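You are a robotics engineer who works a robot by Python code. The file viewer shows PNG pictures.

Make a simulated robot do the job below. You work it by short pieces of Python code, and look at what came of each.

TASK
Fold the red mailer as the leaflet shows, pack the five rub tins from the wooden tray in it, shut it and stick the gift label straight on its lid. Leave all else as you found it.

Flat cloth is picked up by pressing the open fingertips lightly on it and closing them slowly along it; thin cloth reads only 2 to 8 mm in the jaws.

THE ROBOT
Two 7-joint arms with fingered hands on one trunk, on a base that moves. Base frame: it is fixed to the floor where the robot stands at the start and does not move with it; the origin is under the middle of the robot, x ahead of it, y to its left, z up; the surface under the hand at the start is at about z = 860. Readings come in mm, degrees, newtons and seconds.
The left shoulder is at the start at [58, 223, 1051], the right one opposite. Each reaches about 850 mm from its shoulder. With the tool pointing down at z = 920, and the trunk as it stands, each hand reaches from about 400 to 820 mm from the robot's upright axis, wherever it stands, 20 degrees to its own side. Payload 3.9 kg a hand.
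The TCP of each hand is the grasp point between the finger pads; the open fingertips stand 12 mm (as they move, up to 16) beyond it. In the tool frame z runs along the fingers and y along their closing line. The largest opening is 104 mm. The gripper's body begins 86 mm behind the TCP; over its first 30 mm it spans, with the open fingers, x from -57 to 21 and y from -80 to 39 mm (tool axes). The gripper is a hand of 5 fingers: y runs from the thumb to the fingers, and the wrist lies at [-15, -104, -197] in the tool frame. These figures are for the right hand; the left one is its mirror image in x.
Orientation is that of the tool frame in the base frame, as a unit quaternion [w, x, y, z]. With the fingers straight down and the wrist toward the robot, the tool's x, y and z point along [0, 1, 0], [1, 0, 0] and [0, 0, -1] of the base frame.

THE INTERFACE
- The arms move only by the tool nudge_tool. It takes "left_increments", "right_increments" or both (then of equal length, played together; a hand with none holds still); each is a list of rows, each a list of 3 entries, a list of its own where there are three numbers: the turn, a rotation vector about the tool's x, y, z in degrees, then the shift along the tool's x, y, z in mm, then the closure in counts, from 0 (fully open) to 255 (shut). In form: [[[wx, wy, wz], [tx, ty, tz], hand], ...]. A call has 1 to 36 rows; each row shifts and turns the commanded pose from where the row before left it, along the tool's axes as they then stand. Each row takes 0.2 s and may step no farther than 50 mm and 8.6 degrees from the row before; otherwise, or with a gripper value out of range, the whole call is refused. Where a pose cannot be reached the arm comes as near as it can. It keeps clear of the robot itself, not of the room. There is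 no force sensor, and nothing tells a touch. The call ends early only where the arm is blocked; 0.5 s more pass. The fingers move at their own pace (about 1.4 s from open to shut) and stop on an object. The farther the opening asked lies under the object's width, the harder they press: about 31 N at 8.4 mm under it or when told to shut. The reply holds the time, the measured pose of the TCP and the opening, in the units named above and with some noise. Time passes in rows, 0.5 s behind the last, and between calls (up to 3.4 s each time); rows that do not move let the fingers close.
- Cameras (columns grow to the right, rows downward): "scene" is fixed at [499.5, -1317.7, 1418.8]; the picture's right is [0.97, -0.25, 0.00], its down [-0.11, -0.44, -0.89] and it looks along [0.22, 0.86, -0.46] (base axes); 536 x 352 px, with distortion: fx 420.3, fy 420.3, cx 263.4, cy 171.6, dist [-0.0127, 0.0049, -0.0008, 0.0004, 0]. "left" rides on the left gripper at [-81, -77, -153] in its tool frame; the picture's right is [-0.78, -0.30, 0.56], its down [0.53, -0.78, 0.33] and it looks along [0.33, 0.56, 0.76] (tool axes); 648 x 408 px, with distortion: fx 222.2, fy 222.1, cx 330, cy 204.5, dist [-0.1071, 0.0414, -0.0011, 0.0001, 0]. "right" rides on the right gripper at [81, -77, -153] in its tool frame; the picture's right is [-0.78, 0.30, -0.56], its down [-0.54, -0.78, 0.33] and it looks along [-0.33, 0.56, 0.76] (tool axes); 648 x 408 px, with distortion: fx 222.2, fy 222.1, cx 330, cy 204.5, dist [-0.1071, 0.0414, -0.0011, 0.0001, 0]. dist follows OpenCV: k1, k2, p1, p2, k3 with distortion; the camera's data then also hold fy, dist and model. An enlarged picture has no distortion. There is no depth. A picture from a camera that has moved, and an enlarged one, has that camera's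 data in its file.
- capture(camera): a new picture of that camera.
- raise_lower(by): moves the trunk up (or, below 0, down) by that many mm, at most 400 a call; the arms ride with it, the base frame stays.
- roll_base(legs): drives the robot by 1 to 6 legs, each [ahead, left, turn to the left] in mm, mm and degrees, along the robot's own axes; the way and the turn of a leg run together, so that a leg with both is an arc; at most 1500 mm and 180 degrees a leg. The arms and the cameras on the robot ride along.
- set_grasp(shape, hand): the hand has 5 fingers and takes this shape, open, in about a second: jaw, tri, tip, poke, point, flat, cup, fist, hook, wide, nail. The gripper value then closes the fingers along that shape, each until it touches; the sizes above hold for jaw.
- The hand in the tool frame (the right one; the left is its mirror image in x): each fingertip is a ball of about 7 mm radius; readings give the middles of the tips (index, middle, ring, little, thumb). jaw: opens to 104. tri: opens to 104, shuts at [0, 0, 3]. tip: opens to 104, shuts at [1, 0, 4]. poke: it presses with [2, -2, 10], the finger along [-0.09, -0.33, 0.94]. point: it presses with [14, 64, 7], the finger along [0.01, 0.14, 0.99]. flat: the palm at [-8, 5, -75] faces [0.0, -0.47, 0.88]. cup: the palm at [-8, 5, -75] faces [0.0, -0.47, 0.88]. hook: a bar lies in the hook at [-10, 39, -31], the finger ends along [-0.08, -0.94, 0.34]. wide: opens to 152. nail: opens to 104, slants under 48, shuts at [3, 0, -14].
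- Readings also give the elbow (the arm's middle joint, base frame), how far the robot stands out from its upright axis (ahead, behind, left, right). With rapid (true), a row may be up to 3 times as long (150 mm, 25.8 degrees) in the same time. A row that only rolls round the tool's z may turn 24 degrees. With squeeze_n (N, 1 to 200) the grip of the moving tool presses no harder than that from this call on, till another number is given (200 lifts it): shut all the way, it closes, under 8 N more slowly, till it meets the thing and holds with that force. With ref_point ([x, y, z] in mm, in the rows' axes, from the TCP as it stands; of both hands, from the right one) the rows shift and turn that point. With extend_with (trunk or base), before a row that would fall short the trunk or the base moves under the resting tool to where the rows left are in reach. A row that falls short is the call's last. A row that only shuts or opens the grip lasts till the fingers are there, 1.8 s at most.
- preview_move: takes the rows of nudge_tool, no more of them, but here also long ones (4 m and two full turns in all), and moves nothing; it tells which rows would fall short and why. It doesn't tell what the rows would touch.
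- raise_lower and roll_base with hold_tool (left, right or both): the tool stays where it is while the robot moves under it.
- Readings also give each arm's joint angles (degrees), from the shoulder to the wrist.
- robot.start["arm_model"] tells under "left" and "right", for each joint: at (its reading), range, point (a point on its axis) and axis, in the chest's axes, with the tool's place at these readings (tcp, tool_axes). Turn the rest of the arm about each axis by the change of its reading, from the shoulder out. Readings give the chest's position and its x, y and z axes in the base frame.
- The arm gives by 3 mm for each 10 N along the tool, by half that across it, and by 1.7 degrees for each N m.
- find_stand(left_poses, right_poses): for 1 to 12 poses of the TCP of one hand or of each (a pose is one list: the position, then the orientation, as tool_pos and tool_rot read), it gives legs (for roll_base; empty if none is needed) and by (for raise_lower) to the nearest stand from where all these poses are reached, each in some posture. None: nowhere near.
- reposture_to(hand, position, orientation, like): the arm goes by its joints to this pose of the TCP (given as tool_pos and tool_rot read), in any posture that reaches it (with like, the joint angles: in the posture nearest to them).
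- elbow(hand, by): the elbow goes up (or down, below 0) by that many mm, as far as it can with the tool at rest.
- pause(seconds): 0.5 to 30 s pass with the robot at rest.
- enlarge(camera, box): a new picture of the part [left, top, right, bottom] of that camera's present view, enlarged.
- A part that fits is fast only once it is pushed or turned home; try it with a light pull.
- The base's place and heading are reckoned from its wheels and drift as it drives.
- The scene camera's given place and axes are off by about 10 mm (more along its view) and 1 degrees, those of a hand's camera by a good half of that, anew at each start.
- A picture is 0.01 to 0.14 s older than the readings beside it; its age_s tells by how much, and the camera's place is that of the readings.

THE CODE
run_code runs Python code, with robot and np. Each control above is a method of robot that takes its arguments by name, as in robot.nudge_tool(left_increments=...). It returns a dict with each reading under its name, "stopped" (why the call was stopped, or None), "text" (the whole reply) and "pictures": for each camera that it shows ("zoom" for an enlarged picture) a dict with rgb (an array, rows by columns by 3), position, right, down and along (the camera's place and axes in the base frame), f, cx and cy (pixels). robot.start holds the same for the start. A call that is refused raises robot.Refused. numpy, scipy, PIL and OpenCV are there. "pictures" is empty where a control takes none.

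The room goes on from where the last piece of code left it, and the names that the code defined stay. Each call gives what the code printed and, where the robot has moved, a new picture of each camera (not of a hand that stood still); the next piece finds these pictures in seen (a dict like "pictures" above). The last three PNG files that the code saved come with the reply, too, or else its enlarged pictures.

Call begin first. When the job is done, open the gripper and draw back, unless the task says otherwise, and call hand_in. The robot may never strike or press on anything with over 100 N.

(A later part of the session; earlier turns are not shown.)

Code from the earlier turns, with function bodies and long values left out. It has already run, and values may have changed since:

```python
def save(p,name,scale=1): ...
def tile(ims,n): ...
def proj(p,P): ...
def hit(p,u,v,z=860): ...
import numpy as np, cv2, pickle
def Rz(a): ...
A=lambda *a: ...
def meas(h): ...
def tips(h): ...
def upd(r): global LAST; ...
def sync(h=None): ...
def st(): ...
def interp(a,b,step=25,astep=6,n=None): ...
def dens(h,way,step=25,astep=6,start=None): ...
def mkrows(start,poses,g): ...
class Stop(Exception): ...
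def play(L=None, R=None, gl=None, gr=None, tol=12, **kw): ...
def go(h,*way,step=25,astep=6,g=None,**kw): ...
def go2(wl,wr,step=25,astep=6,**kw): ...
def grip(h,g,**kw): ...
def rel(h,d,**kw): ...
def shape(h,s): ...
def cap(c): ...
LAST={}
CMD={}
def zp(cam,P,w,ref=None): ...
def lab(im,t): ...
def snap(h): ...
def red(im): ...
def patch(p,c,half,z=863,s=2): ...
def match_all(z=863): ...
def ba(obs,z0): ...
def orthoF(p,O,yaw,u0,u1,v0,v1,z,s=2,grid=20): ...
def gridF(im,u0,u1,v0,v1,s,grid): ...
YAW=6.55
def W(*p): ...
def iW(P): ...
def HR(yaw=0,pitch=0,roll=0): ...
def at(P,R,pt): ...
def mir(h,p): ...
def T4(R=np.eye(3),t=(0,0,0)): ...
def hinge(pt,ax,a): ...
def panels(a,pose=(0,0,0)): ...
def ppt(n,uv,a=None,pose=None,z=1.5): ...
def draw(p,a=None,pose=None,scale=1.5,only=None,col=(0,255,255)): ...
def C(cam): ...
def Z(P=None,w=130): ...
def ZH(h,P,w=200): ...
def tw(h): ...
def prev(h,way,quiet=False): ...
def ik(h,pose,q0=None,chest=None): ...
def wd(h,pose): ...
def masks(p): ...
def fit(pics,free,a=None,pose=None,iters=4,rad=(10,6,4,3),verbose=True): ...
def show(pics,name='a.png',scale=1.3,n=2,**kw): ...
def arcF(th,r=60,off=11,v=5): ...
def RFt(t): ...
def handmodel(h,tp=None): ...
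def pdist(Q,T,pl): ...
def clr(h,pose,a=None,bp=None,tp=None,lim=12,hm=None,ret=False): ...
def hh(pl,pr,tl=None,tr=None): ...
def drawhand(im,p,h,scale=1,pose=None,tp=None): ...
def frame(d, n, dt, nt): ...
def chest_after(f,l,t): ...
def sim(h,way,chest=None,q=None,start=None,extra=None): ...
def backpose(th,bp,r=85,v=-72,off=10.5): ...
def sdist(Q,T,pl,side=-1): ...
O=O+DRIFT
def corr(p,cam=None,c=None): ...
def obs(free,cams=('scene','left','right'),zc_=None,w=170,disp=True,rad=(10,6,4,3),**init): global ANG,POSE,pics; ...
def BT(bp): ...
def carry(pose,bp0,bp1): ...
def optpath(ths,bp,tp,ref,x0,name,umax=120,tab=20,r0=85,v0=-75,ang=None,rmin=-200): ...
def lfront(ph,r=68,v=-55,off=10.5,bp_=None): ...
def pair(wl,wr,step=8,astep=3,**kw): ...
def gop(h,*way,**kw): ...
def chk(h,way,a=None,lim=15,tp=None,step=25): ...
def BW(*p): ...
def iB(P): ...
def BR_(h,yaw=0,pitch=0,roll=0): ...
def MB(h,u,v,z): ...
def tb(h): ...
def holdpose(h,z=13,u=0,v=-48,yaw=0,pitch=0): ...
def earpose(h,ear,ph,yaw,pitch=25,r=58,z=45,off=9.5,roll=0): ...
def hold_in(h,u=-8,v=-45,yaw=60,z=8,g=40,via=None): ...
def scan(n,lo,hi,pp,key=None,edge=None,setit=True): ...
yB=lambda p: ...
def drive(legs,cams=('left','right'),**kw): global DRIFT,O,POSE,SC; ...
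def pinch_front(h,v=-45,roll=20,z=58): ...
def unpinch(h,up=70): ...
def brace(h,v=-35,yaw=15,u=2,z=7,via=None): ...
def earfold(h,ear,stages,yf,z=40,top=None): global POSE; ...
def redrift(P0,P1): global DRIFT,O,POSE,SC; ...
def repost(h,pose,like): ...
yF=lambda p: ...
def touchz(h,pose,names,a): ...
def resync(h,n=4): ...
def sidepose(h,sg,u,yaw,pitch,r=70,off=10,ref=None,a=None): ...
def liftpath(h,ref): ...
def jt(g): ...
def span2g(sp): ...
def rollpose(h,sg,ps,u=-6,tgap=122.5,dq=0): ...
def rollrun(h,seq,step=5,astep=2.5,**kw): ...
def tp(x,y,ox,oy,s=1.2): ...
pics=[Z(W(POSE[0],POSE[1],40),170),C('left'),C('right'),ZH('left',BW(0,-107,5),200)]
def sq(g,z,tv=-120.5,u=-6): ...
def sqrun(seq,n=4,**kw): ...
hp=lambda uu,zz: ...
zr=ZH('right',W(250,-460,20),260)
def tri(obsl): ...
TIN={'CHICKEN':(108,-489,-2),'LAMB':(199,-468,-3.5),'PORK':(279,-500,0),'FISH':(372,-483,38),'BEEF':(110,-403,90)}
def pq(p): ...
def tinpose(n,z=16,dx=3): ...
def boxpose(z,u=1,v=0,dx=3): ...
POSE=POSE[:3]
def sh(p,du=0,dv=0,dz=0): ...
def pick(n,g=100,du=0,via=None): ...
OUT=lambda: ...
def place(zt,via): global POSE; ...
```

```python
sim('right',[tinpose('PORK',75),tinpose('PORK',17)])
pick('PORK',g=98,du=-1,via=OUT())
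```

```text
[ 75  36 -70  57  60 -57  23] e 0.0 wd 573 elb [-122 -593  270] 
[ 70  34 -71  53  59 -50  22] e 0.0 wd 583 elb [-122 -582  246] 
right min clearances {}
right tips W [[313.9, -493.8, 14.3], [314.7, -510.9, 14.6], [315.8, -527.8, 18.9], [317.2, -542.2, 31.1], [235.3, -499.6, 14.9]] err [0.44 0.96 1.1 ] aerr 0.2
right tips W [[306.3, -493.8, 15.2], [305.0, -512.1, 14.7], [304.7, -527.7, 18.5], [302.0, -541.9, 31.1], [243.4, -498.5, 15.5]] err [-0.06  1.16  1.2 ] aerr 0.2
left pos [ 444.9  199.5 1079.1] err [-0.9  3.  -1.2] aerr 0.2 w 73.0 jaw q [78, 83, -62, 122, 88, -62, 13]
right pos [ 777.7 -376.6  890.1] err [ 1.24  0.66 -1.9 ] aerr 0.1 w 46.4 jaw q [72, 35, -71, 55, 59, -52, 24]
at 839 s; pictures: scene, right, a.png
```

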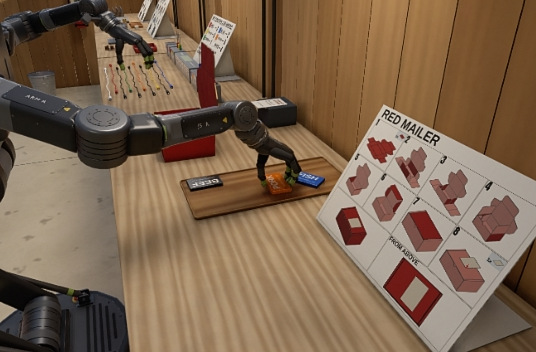

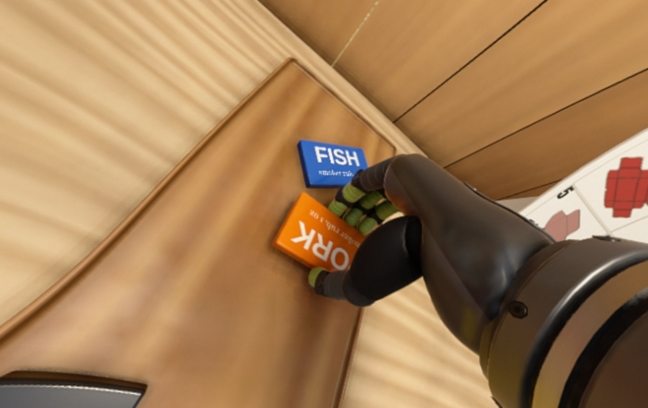

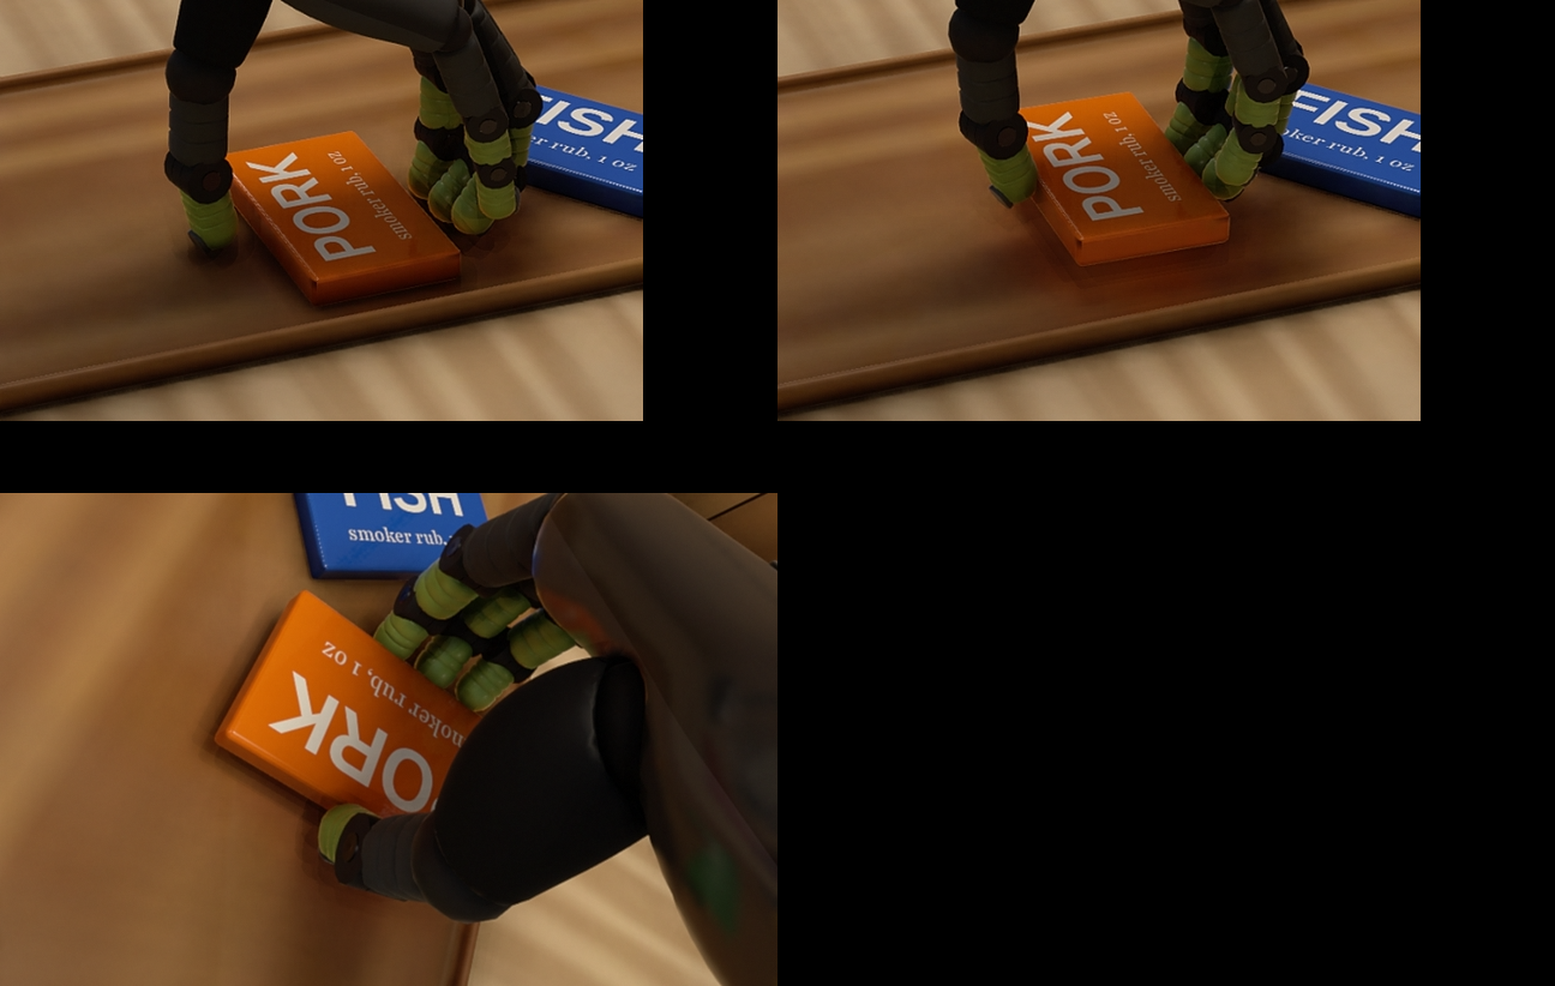

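```python
place(36,[tinpose('PORK',55),at(W(120,-390,65),HR(-3,0,0),A(-3,0,0))])
```

```text
right min clearances {}
right tips B [[31.0, 10.0, 36.0], [30.0, -7.0, 36.0], [30.0, -23.0, 40.0], [28.0, -38.0, 53.0], [-31.0, 3.0, 37.0]] err [-0.4  0.7  3.9] aerr 0.4
left pos [ 444.8  198.5 1079.1] err [-1.   2.  -1.2] aerr 0.3 w 73.0 jaw q [78, 83, -62, 122, 88, -62, 13]
right pos [575.9  -6.5 897.9] err [-0.42  0.72  3.9 ] aerr 0.4 w 45.2 jaw q [71, 2, -83, 80, 32, -86, 80]
fit {'u': '117.2(0.1)', 'v': '-113.5(0.1)', 'y': '-3.0(0.0)'} n 578 med 0.86
at 851 s; pictures: scene, right, a.png
```

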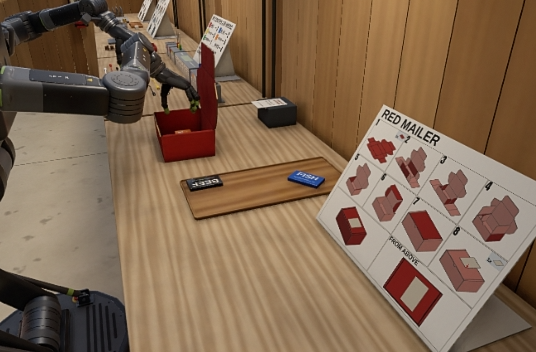

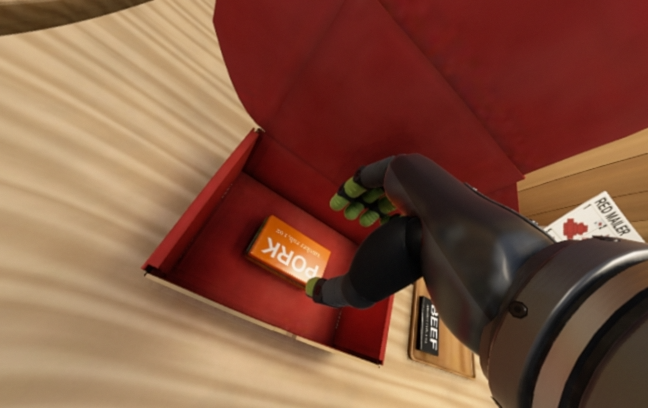

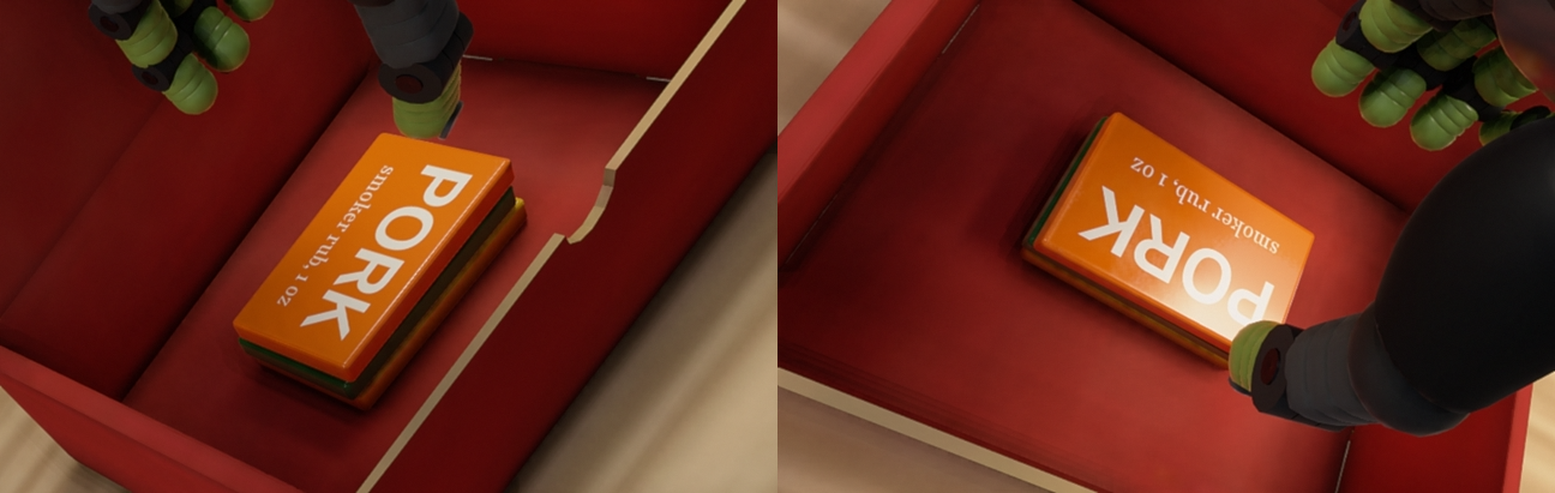

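```python
dp=lambda u,v,z,y: at(W(u,v,z),HR(y,0,0),A(-2,0,0))
gop('right',*OUT(),dp(106,-407,45,12),g=165,step=25)
go('right',dp(106,-407,27,12),step=3); tw('right')
go('right',dp(125,-430,27,12),step=4); tw('right'); z1=Z(W(140,-450,15),110)
save(tile([z1['rgb'],ZH('right',CMD['right'][0],260)['rgb']],2),'a.png',1.2)
```

```text
right tips W [[127.6, -396.9, 23.1], [132.6, -413.8, 23.9], [135.1, -428.6, 26.6], [140.5, -444.4, 38.7], [78.7, -413.7, 24.8]] err [-0.58 -2.94  0.2 ] aerr 0.2
right tips W [[147.0, -416.8, 24.9], [152.1, -433.7, 25.7], [154.6, -448.5, 28.3], [159.9, -464.3, 40.4], [98.2, -433.7, 26.4]] err [-0.48  0.14  1.9 ] aerr 0.2
at 858 s; pictures: scene, right, a.png
```

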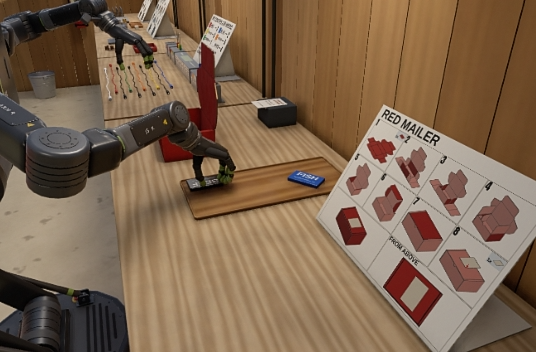

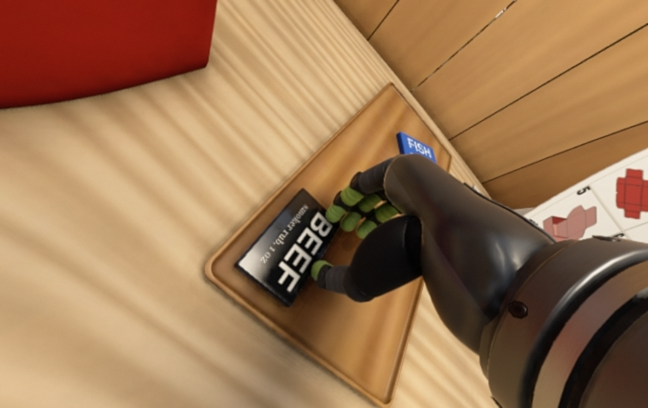

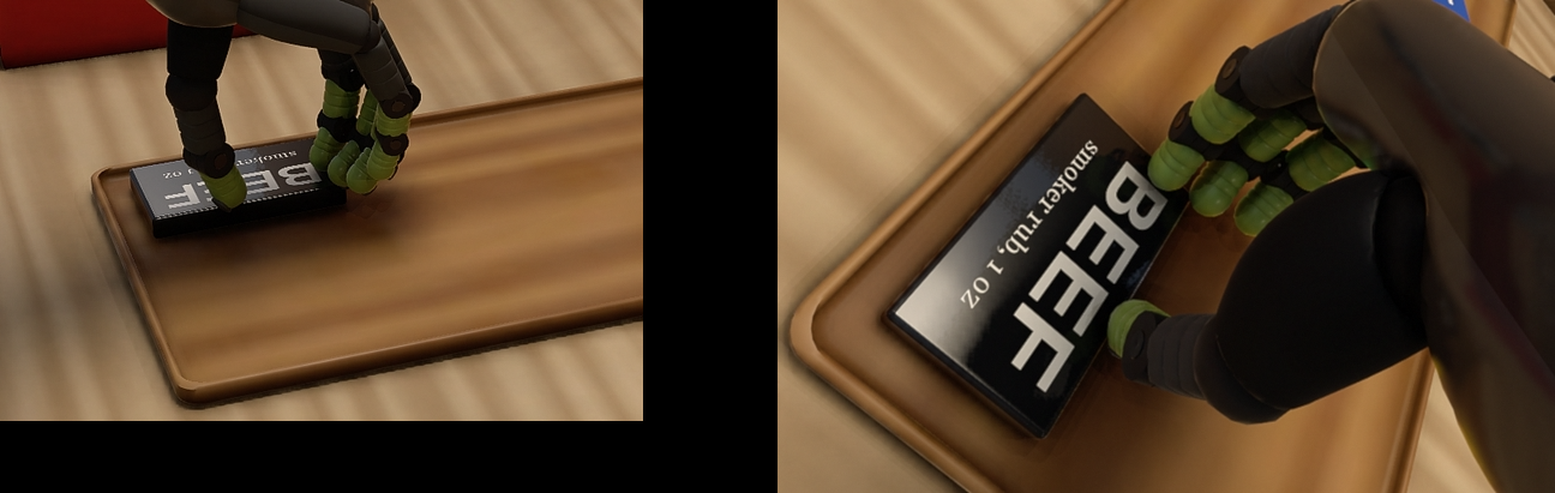

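```python
go('right',dp(125,-430,40,12),step=6)
o1=orthoF(C('right'),O,YAW,30,230,-560,-350,858+15.5,s=3)
go('right',dp(108,-408,40,12),step=8); go('right',dp(108,-408,22.5,12),step=3); tw('right')
go('right',dp(122,-428,22.5,12),step=3); tw('right'); z1=Z(W(140,-450,15),110)
o2=orthoF(C('right'),O,YAW,30,230,-560,-350,858+15.5,s=3)
save(tile([o1,o2,z1['rgb']],3),'a.png',1)
```

```text
right tips W [[129.4, -395.8, 24.5], [133.8, -412.3, 24.6], [137.0, -427.5, 27.9], [142.3, -443.3, 40.0], [80.2, -412.6, 26.2]] err [-0.98 -0.87  6.  ] aerr 0.2
right tips W [[144.9, -413.7, 24.5], [147.8, -429.6, 24.6], [151.1, -444.7, 28.0], [156.4, -460.5, 40.0], [96.0, -429.3, 25.1]] err [-1.27  1.8   6.1 ] aerr 0.3
at 864 s; pictures: scene, right, a.png
```

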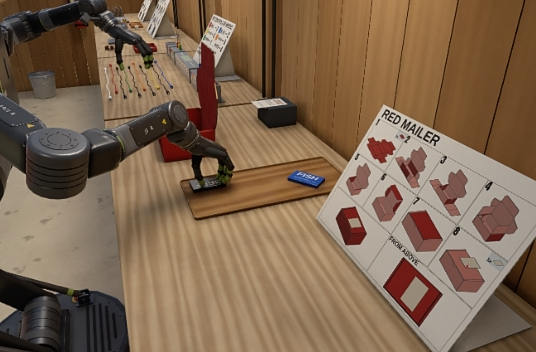

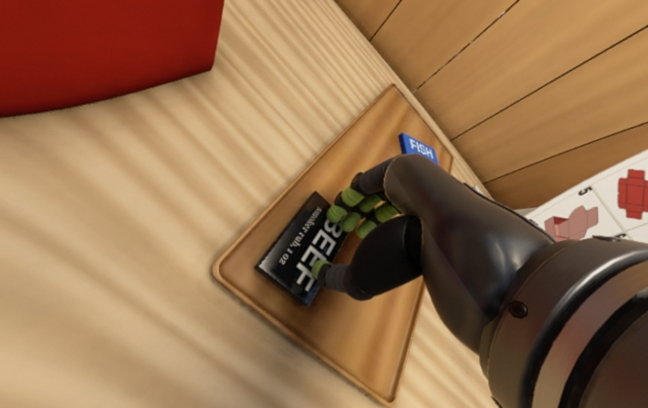

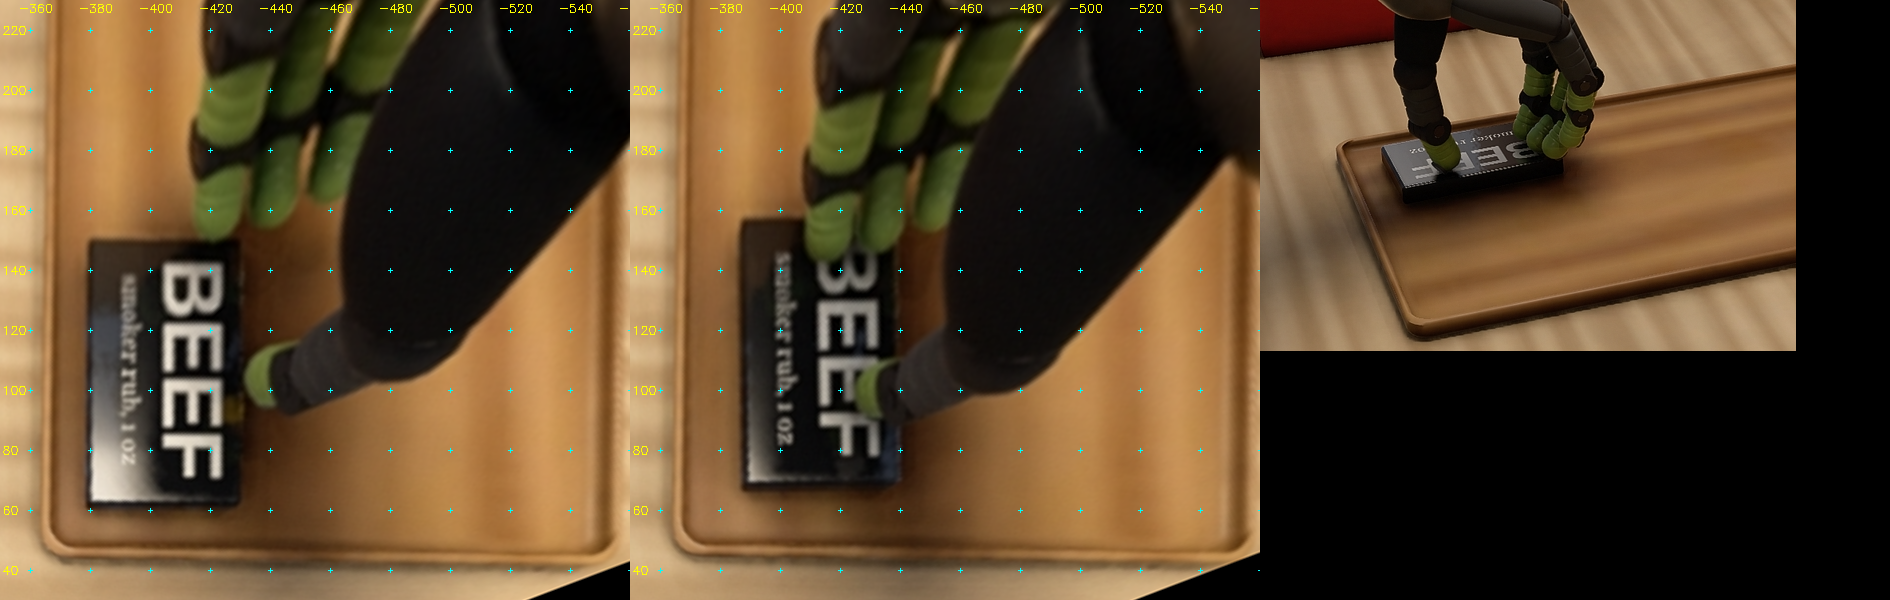

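```python
go('right',dp(122,-428,40,12),step=6)
go('right',dp(106,-402,40,12),step=8); go('right',dp(106,-402,21.5,12),step=3); tw('right')
go('right',dp(122,-438,21.5,12),step=4); tw('right')
go('right',dp(122,-438,40,12),step=6); gop('right',dp(110,-480,110,12),step=20)
z1=Z(W(140,-450,15),110)
o2=orthoF(C('right'),O,YAW,30,230,-560,-350,858+15.5,s=3)
save(tile([o2,z1['rgb']],2),'a.png',1.2)
```

```text
right tips W [[128.7, -388.2, 24.8], [132.7, -404.5, 25.0], [136.4, -419.3, 28.5], [141.7, -435.1, 40.6], [80.9, -405.4, 25.8]] err [0.09 1.29 7.6 ] aerr 0.3
right tips W [[144.7, -422.4, 26.2], [147.0, -439.5, 26.1], [151.3, -454.9, 28.5], [156.6, -470.7, 40.6], [94.6, -440.6, 26.2]] err [-1.01  1.63  7.6 ] aerr 0.2
at 874 s; pictures: scene, right, a.png
```

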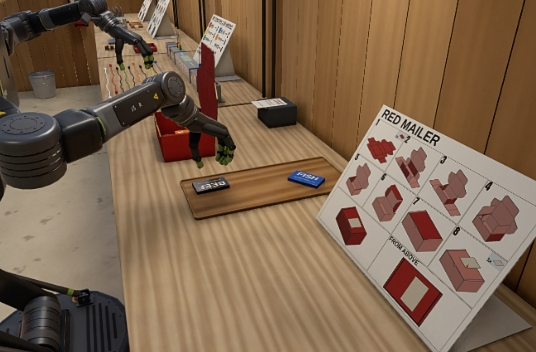

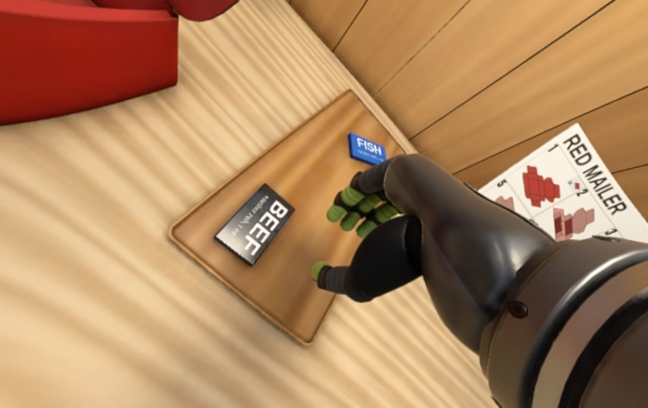

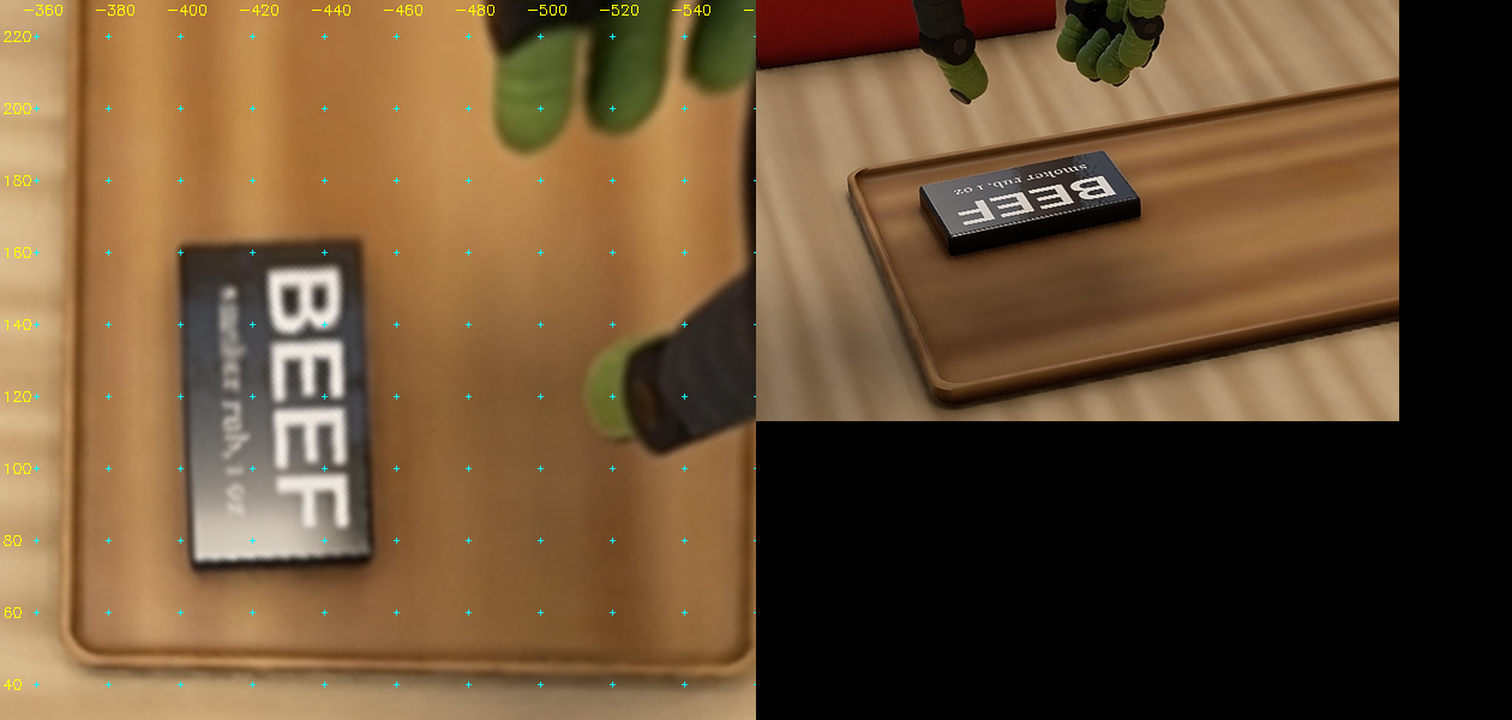

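```python
TIN['BEEF']=(119,-426.5,92)
via=[dp(115,-460,90,50)]
sim('right',via+[tinpose('BEEF',75),tinpose('BEEF',17)])
pick('BEEF',g=100,du=0,via=via)
```

```text
[ 69  57 -67  91  91 -59 -23] e 0.0 wd 469 elb [-212 -686  273] 
[ 70  43 -65  69 107 -81 -71] e 0.0 wd 541 elb [-152 -629  258] 
[ 65  41 -66  66 106 -77 -76] e 0.0 wd 551 elb [-154 -621  235] 
right min clearances {}
right tips W [[110.3, -388.9, 13.6], [127.5, -388.4, 12.9], [143.8, -387.9, 17.4], [158.5, -385.1, 29.5], [119.1, -468.5, 14.4]] err [ 1.81 -1.51  0.  ] aerr 0.1
right tips W [[110.7, -399.5, 13.4], [127.0, -397.6, 14.6], [143.7, -398.2, 16.7], [158.1, -400.0, 28.8], [118.1, -461.9, 15.0]] err [ 1.31 -2.61 -0.1 ] aerr 0.1
left pos [ 445.3  197.9 1079.1] err [-0.5  1.4 -1.2] aerr 0.2 w 73.0 jaw q [78, 83, -62, 122, 88, -62, 13]
right pos [ 609.7 -322.7  891.6] err [-0.29 -1.21 -0.4 ] aerr 0.1 w 46.1 jaw q [68, 43, -68, 68, 107, -77, -74]
at 882 s; pictures: scene, right, a.png
```

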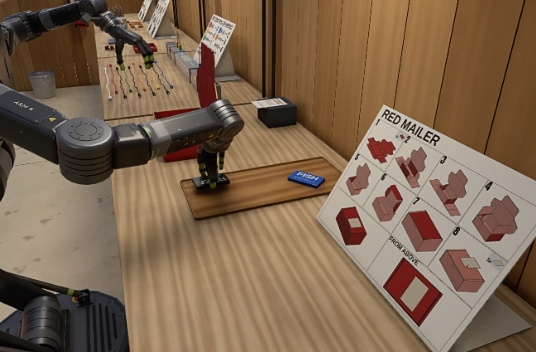

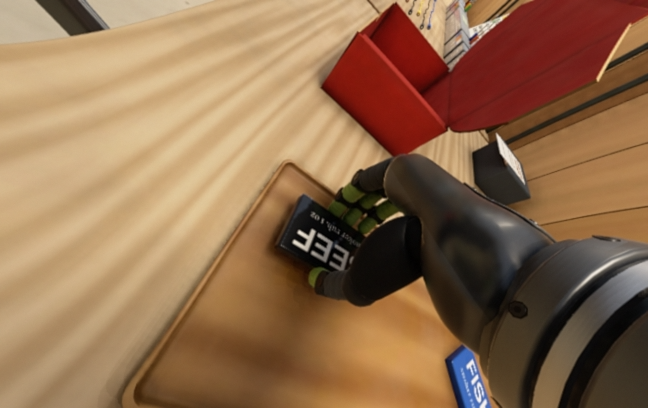

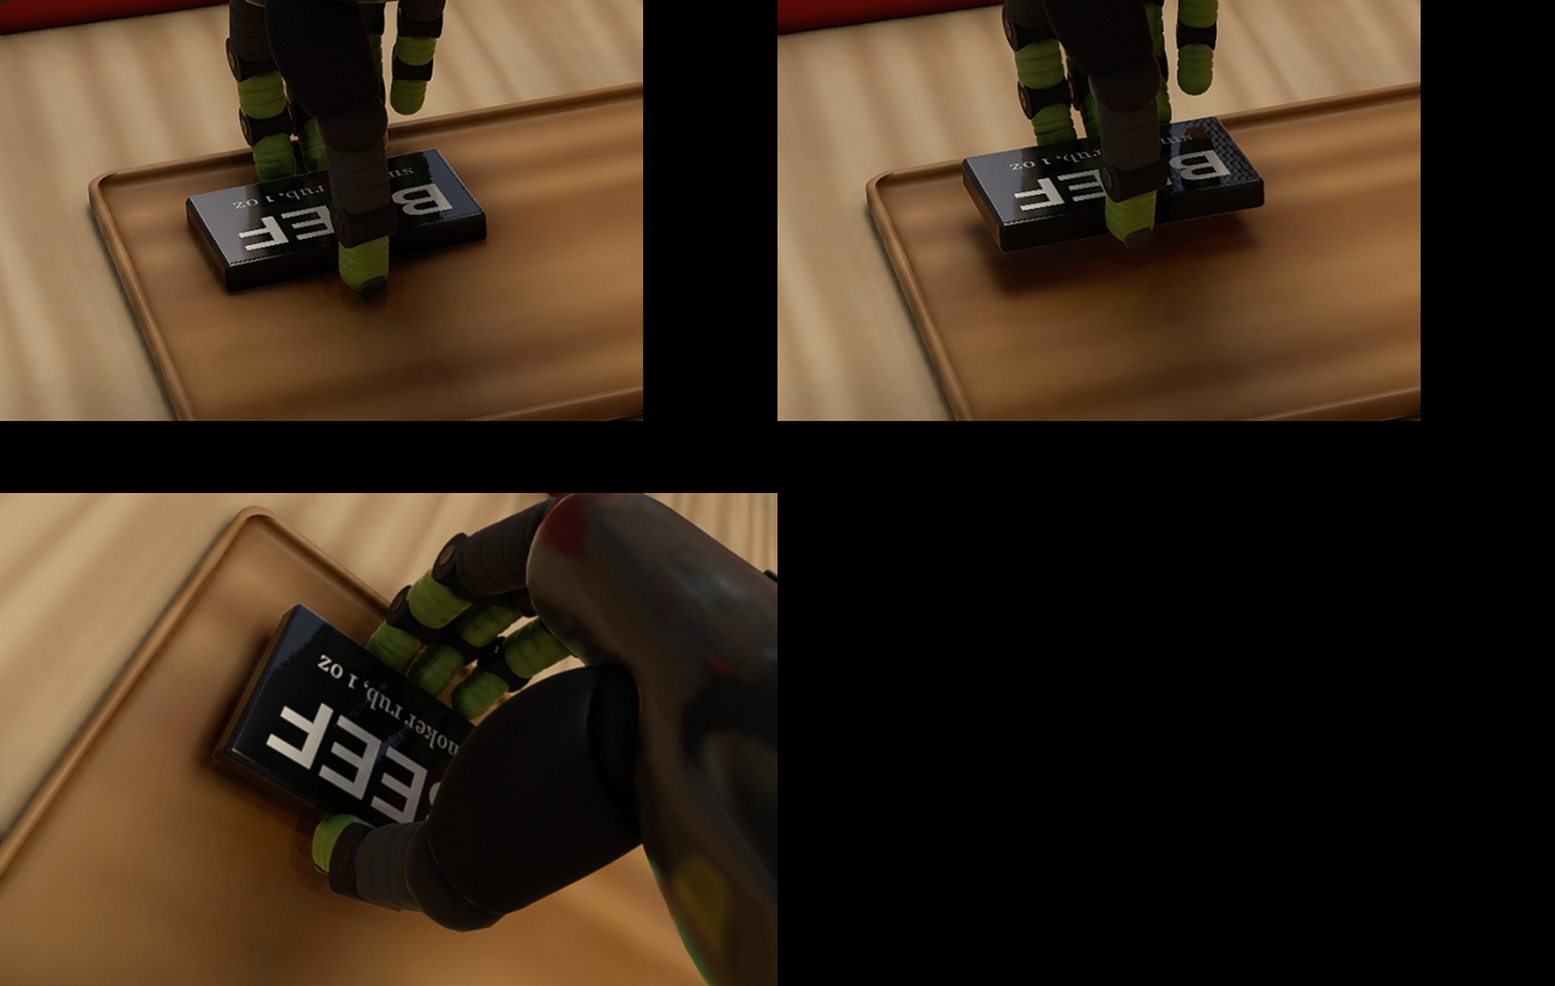

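```python
place(47,[tinpose('BEEF',45),at(W(115,-430,48),HR(45,0,0),A(-3,0,0)),at(W(110,-400,55),HR(-3,0,0),A(-3,0,0))])
```

```text
right min clearances {}
right tips B [[31.0, 7.0, 46.0], [32.0, -10.0, 46.0], [31.0, -25.0, 50.0], [28.0, -41.0, 62.0], [-31.0, 1.0, 47.0]] err [ 0.3 -1.6  2.6] aerr 0.3
left pos [ 444.8  198.3 1078.3] err [-1.   1.8 -2. ] aerr 0.2 w 73.0 jaw q [78, 83, -62, 122, 88, -62, 13]
right pos [576.6  -8.8 907.6] err [ 0.35 -1.54  2.6 ] aerr 0.3 w 46.6 jaw q [72, 2, -81, 81, 33, -87, 79]
fit {'u': '117.7(0.1)', 'v': '-114.0(0.1)', 'y': '-3.0(0.0)'} n 600 med 0.71
at 895 s; pictures: scene, right, a.png
```

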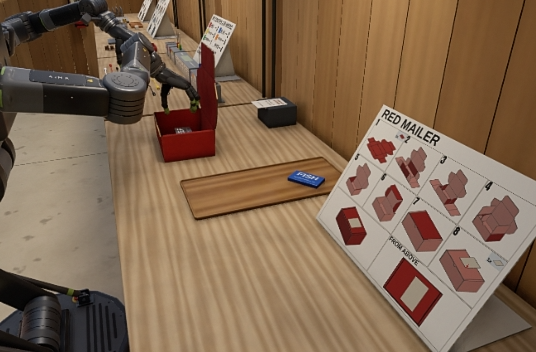

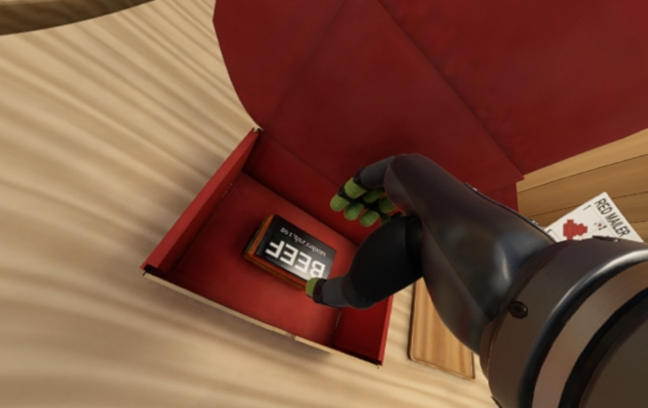

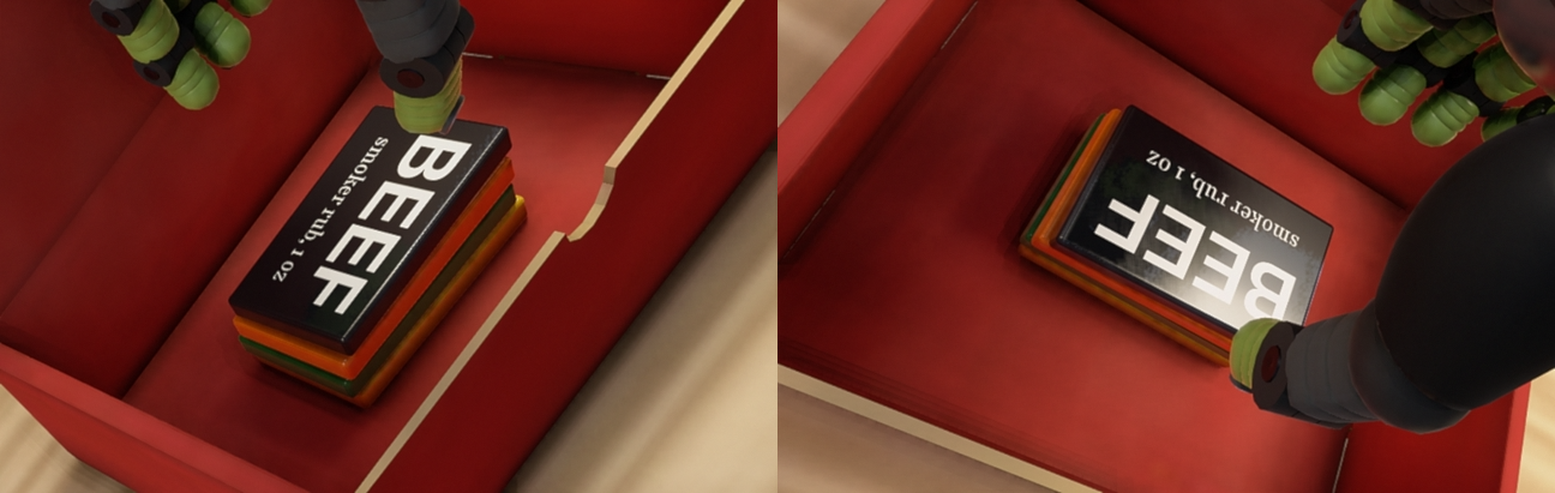

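```python
sim('left',[(W(-10,170,215),HR(-28,5,0))])
gop('left',(W(-10,170,215),HR(-28,5,0)),step=25)
gop('right',boxpose(130,-12,-190),(W(130,-490,150),HR(15,0,0)),step=28)
P0,P1=drive([[100,0,0]])
st(); print(np.round(iW(A(*LAST['robot x, y, heading'][:2],858))))
ps=C('scene'); 
E=np.array([W(-122,v,0) for v in (-500,-400,-300,-200,-100,0,100)]); print(np.round(proj(ps,E)))
Q=np.array([W(u,-195,0) for u in (-300,-250,-200,-150)]); print(np.round(proj(ps,Q)))
save(ps,'a.png',2)
```

```text
[ 77  93 -63 119  97 -58  -1] e 0.0 wd 353 elb [-383  358  347] 
fit {'u': '116.3(0.2)', 'v': '-113.4(0.1)', 'y': '-3.2(0.1)'} n 282 med 0.97
drive None [167.8, -137.6, 6.6]
fit {'u': '116.1(0.2)', 'v': '-113.2(0.1)', 'y': '-3.8(0.1)'} n 190 med 0.90
apparent shift [-0.22  0.27 -0.63  0.    0.    0.  ]
left pos [ 518.4  269.5 1070.9] err [0. 0. 0.] aerr 0.0 w 73.0 jaw q [75, 94, -62, 119, 98, -57, -2]
right pos [ 732.4 -372.6 1007.7] err [0. 0. 0.] aerr 0.0 w 64.0 jaw q [73, 60, -63, 100, 68, -68, 23]
[-302. -193.    0.]
[[118. 223.]
 [115. 202.]
 [112. 184.]
 [110. 169.]
 [108. 155.]
 [106. 143.]
 [104. 133.]]
[[ 43. 178.]
 [ 63. 175.]
 [ 81. 172.]
 [100. 170.]]
at 902 s; pictures: scene, right, left, a.png
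```

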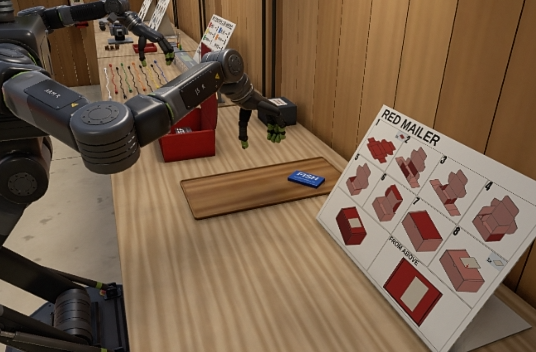

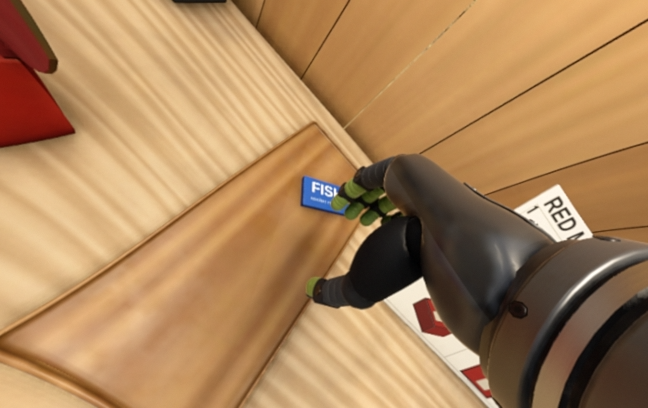

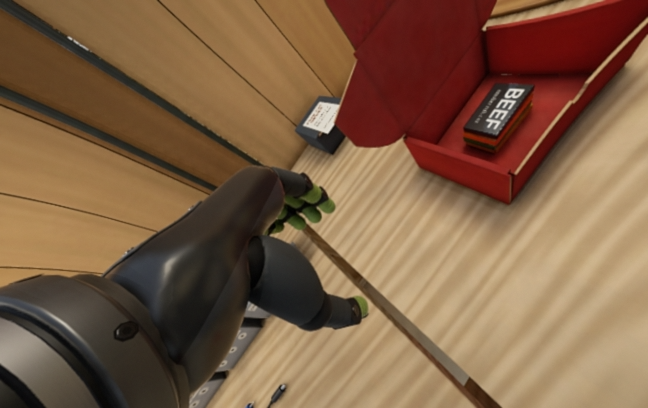

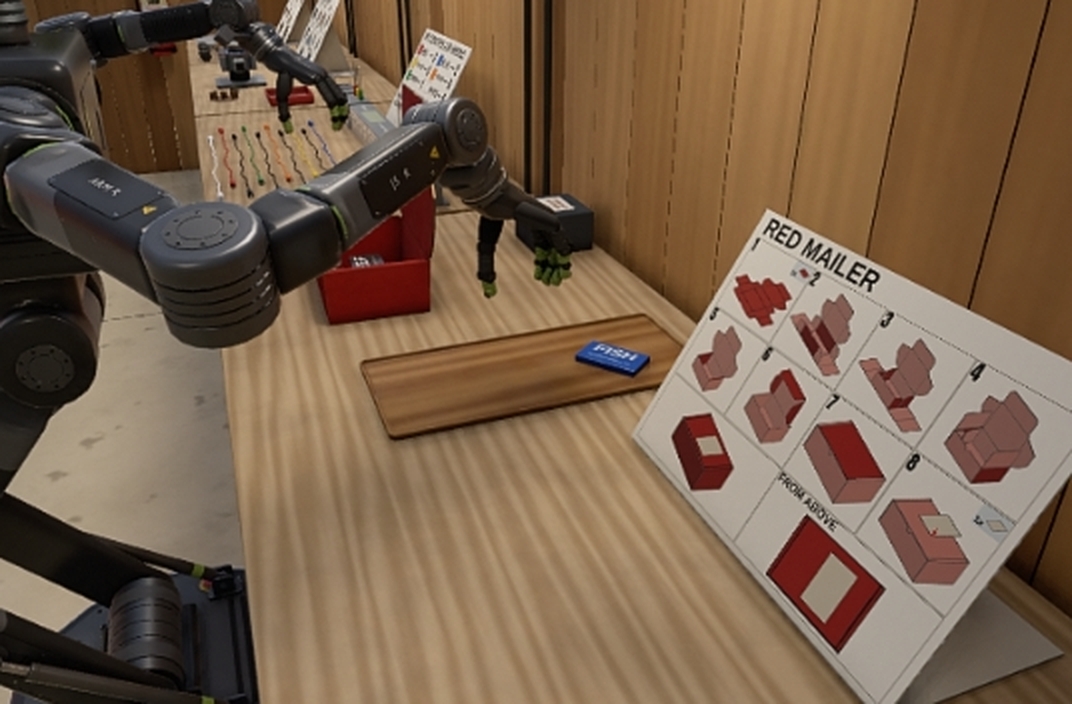

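```python
P0,P1=drive([[60,0,0]])
print(np.round(iW(A(*LAST['robot x, y, heading'][:2],858))))
print('leaflet corner',np.round(iW(hit(ps,317,218,858))))
gop('right',(W(260,-520,130),HR(15,0,0)),step=25)
zf=ZH('right',W(370,-483,15),230)
o1=orthoF(zf,O,YAW,280,470,-590,-380,858+15.5,s=3); o2=orthoF(zr,O,YAW,280,470,-590,-380,858+15.5,s=3)
save(np.hstack([o1,o2]),'a.png',1.2); st()
sim('right',[tinpose('FISH',75),tinpose('FISH',17)])
```

```text
fit {'u': '116.0(0.2)', 'v': '-113.2(0.1)', 'y': '-3.7(0.1)'} n 201 med 0.83
drive None [225.4, -131.7, 6.2]
fit {'u': '116.9(0.3)', 'v': '-113.3(0.2)', 'y': '-3.2(0.1)'} n 152 med 0.84
apparent shift [ 0.84 -0.1   0.49  0.    0.    0.  ]
[-244. -194.    0.]
leaflet corner [ 324. -649.    0.]
left pos [ 575.5  276.4 1071.5] err [ 0.2  0.  -0.1] aerr 0.0 w 73.0 jaw q [75, 94, -62, 119, 98, -57, -2]
right pos [ 765.2 -396.7  986.4] err [ 1.5   1.15 -1.6 ] aerr 0.4 w 64.0 jaw q [68, 67, -63, 104, 69, -63, 22]
[ 70  44 -62  67  84 -60 -23] e 0.0 wd 549 elb [   4 -633  255] 
[ 64  42 -63  63  84 -54 -27] e 0.0 wd 559 elb [   2 -624  231]
at 905 s; pictures: scene, right, left, a.png
```

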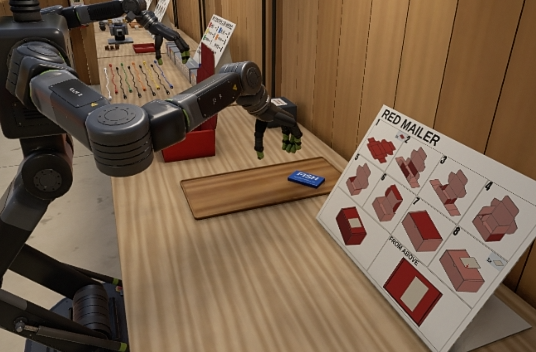

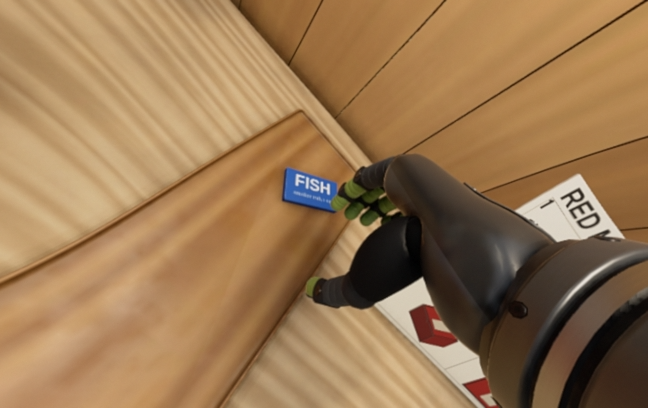

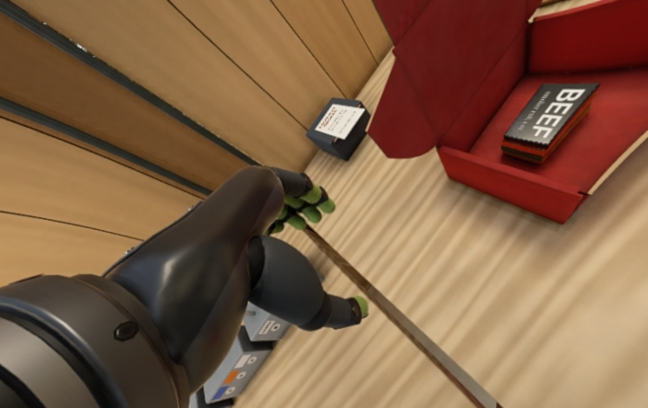

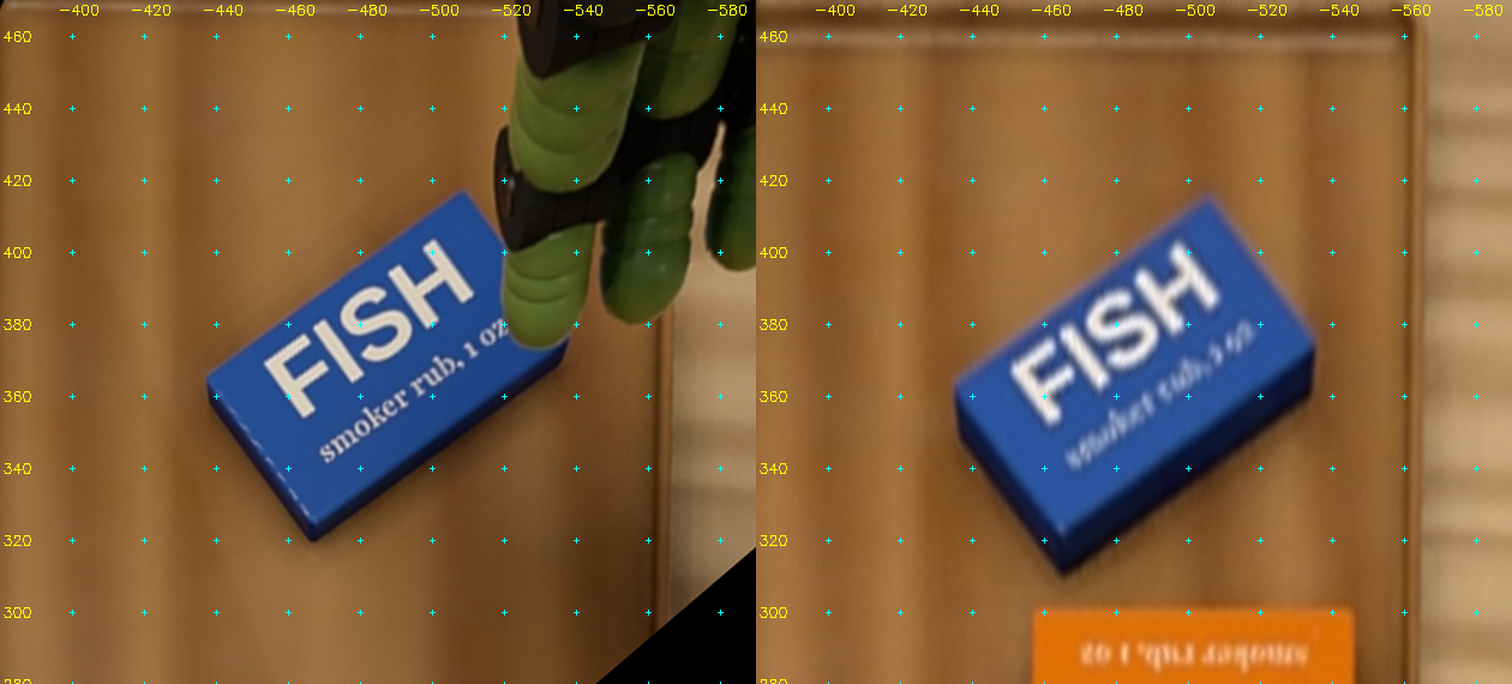

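```python
TIN['FISH']=(371,-487.5,36)
pick('FISH',g=85)
```

```text
right min clearances {}
right tips W [[399.4, -453.7, 13.2], [411.5, -467.8, 12.5], [420.8, -480.4, 16.3], [429.1, -492.6, 28.4], [335.5, -508.2, 13.2]] err [ 1.16  2.19 -0.8 ] aerr 0.2
right tips W [[391.1, -460.8, 12.7], [400.9, -474.7, 12.1], [409.7, -489.5, 15.7], [416.3, -501.2, 29.5], [344.4, -502.4, 13.7]] err [ 1.26  2.29 -0.4 ] aerr 0.2
left pos [ 576.9  277.6 1071.3] err [ 1.6  1.2 -0.3] aerr 0.0 w 73.0 jaw q [75, 94, -62, 119, 98, -58, -2]
right pos [ 868.2 -348.8  891.5] err [-0.04  1.89 -0.5 ] aerr 0.3 w 44.6 jaw q [66, 44, -64, 66, 83, -55, -22]
at 912 s; pictures: scene, right, a.png
```

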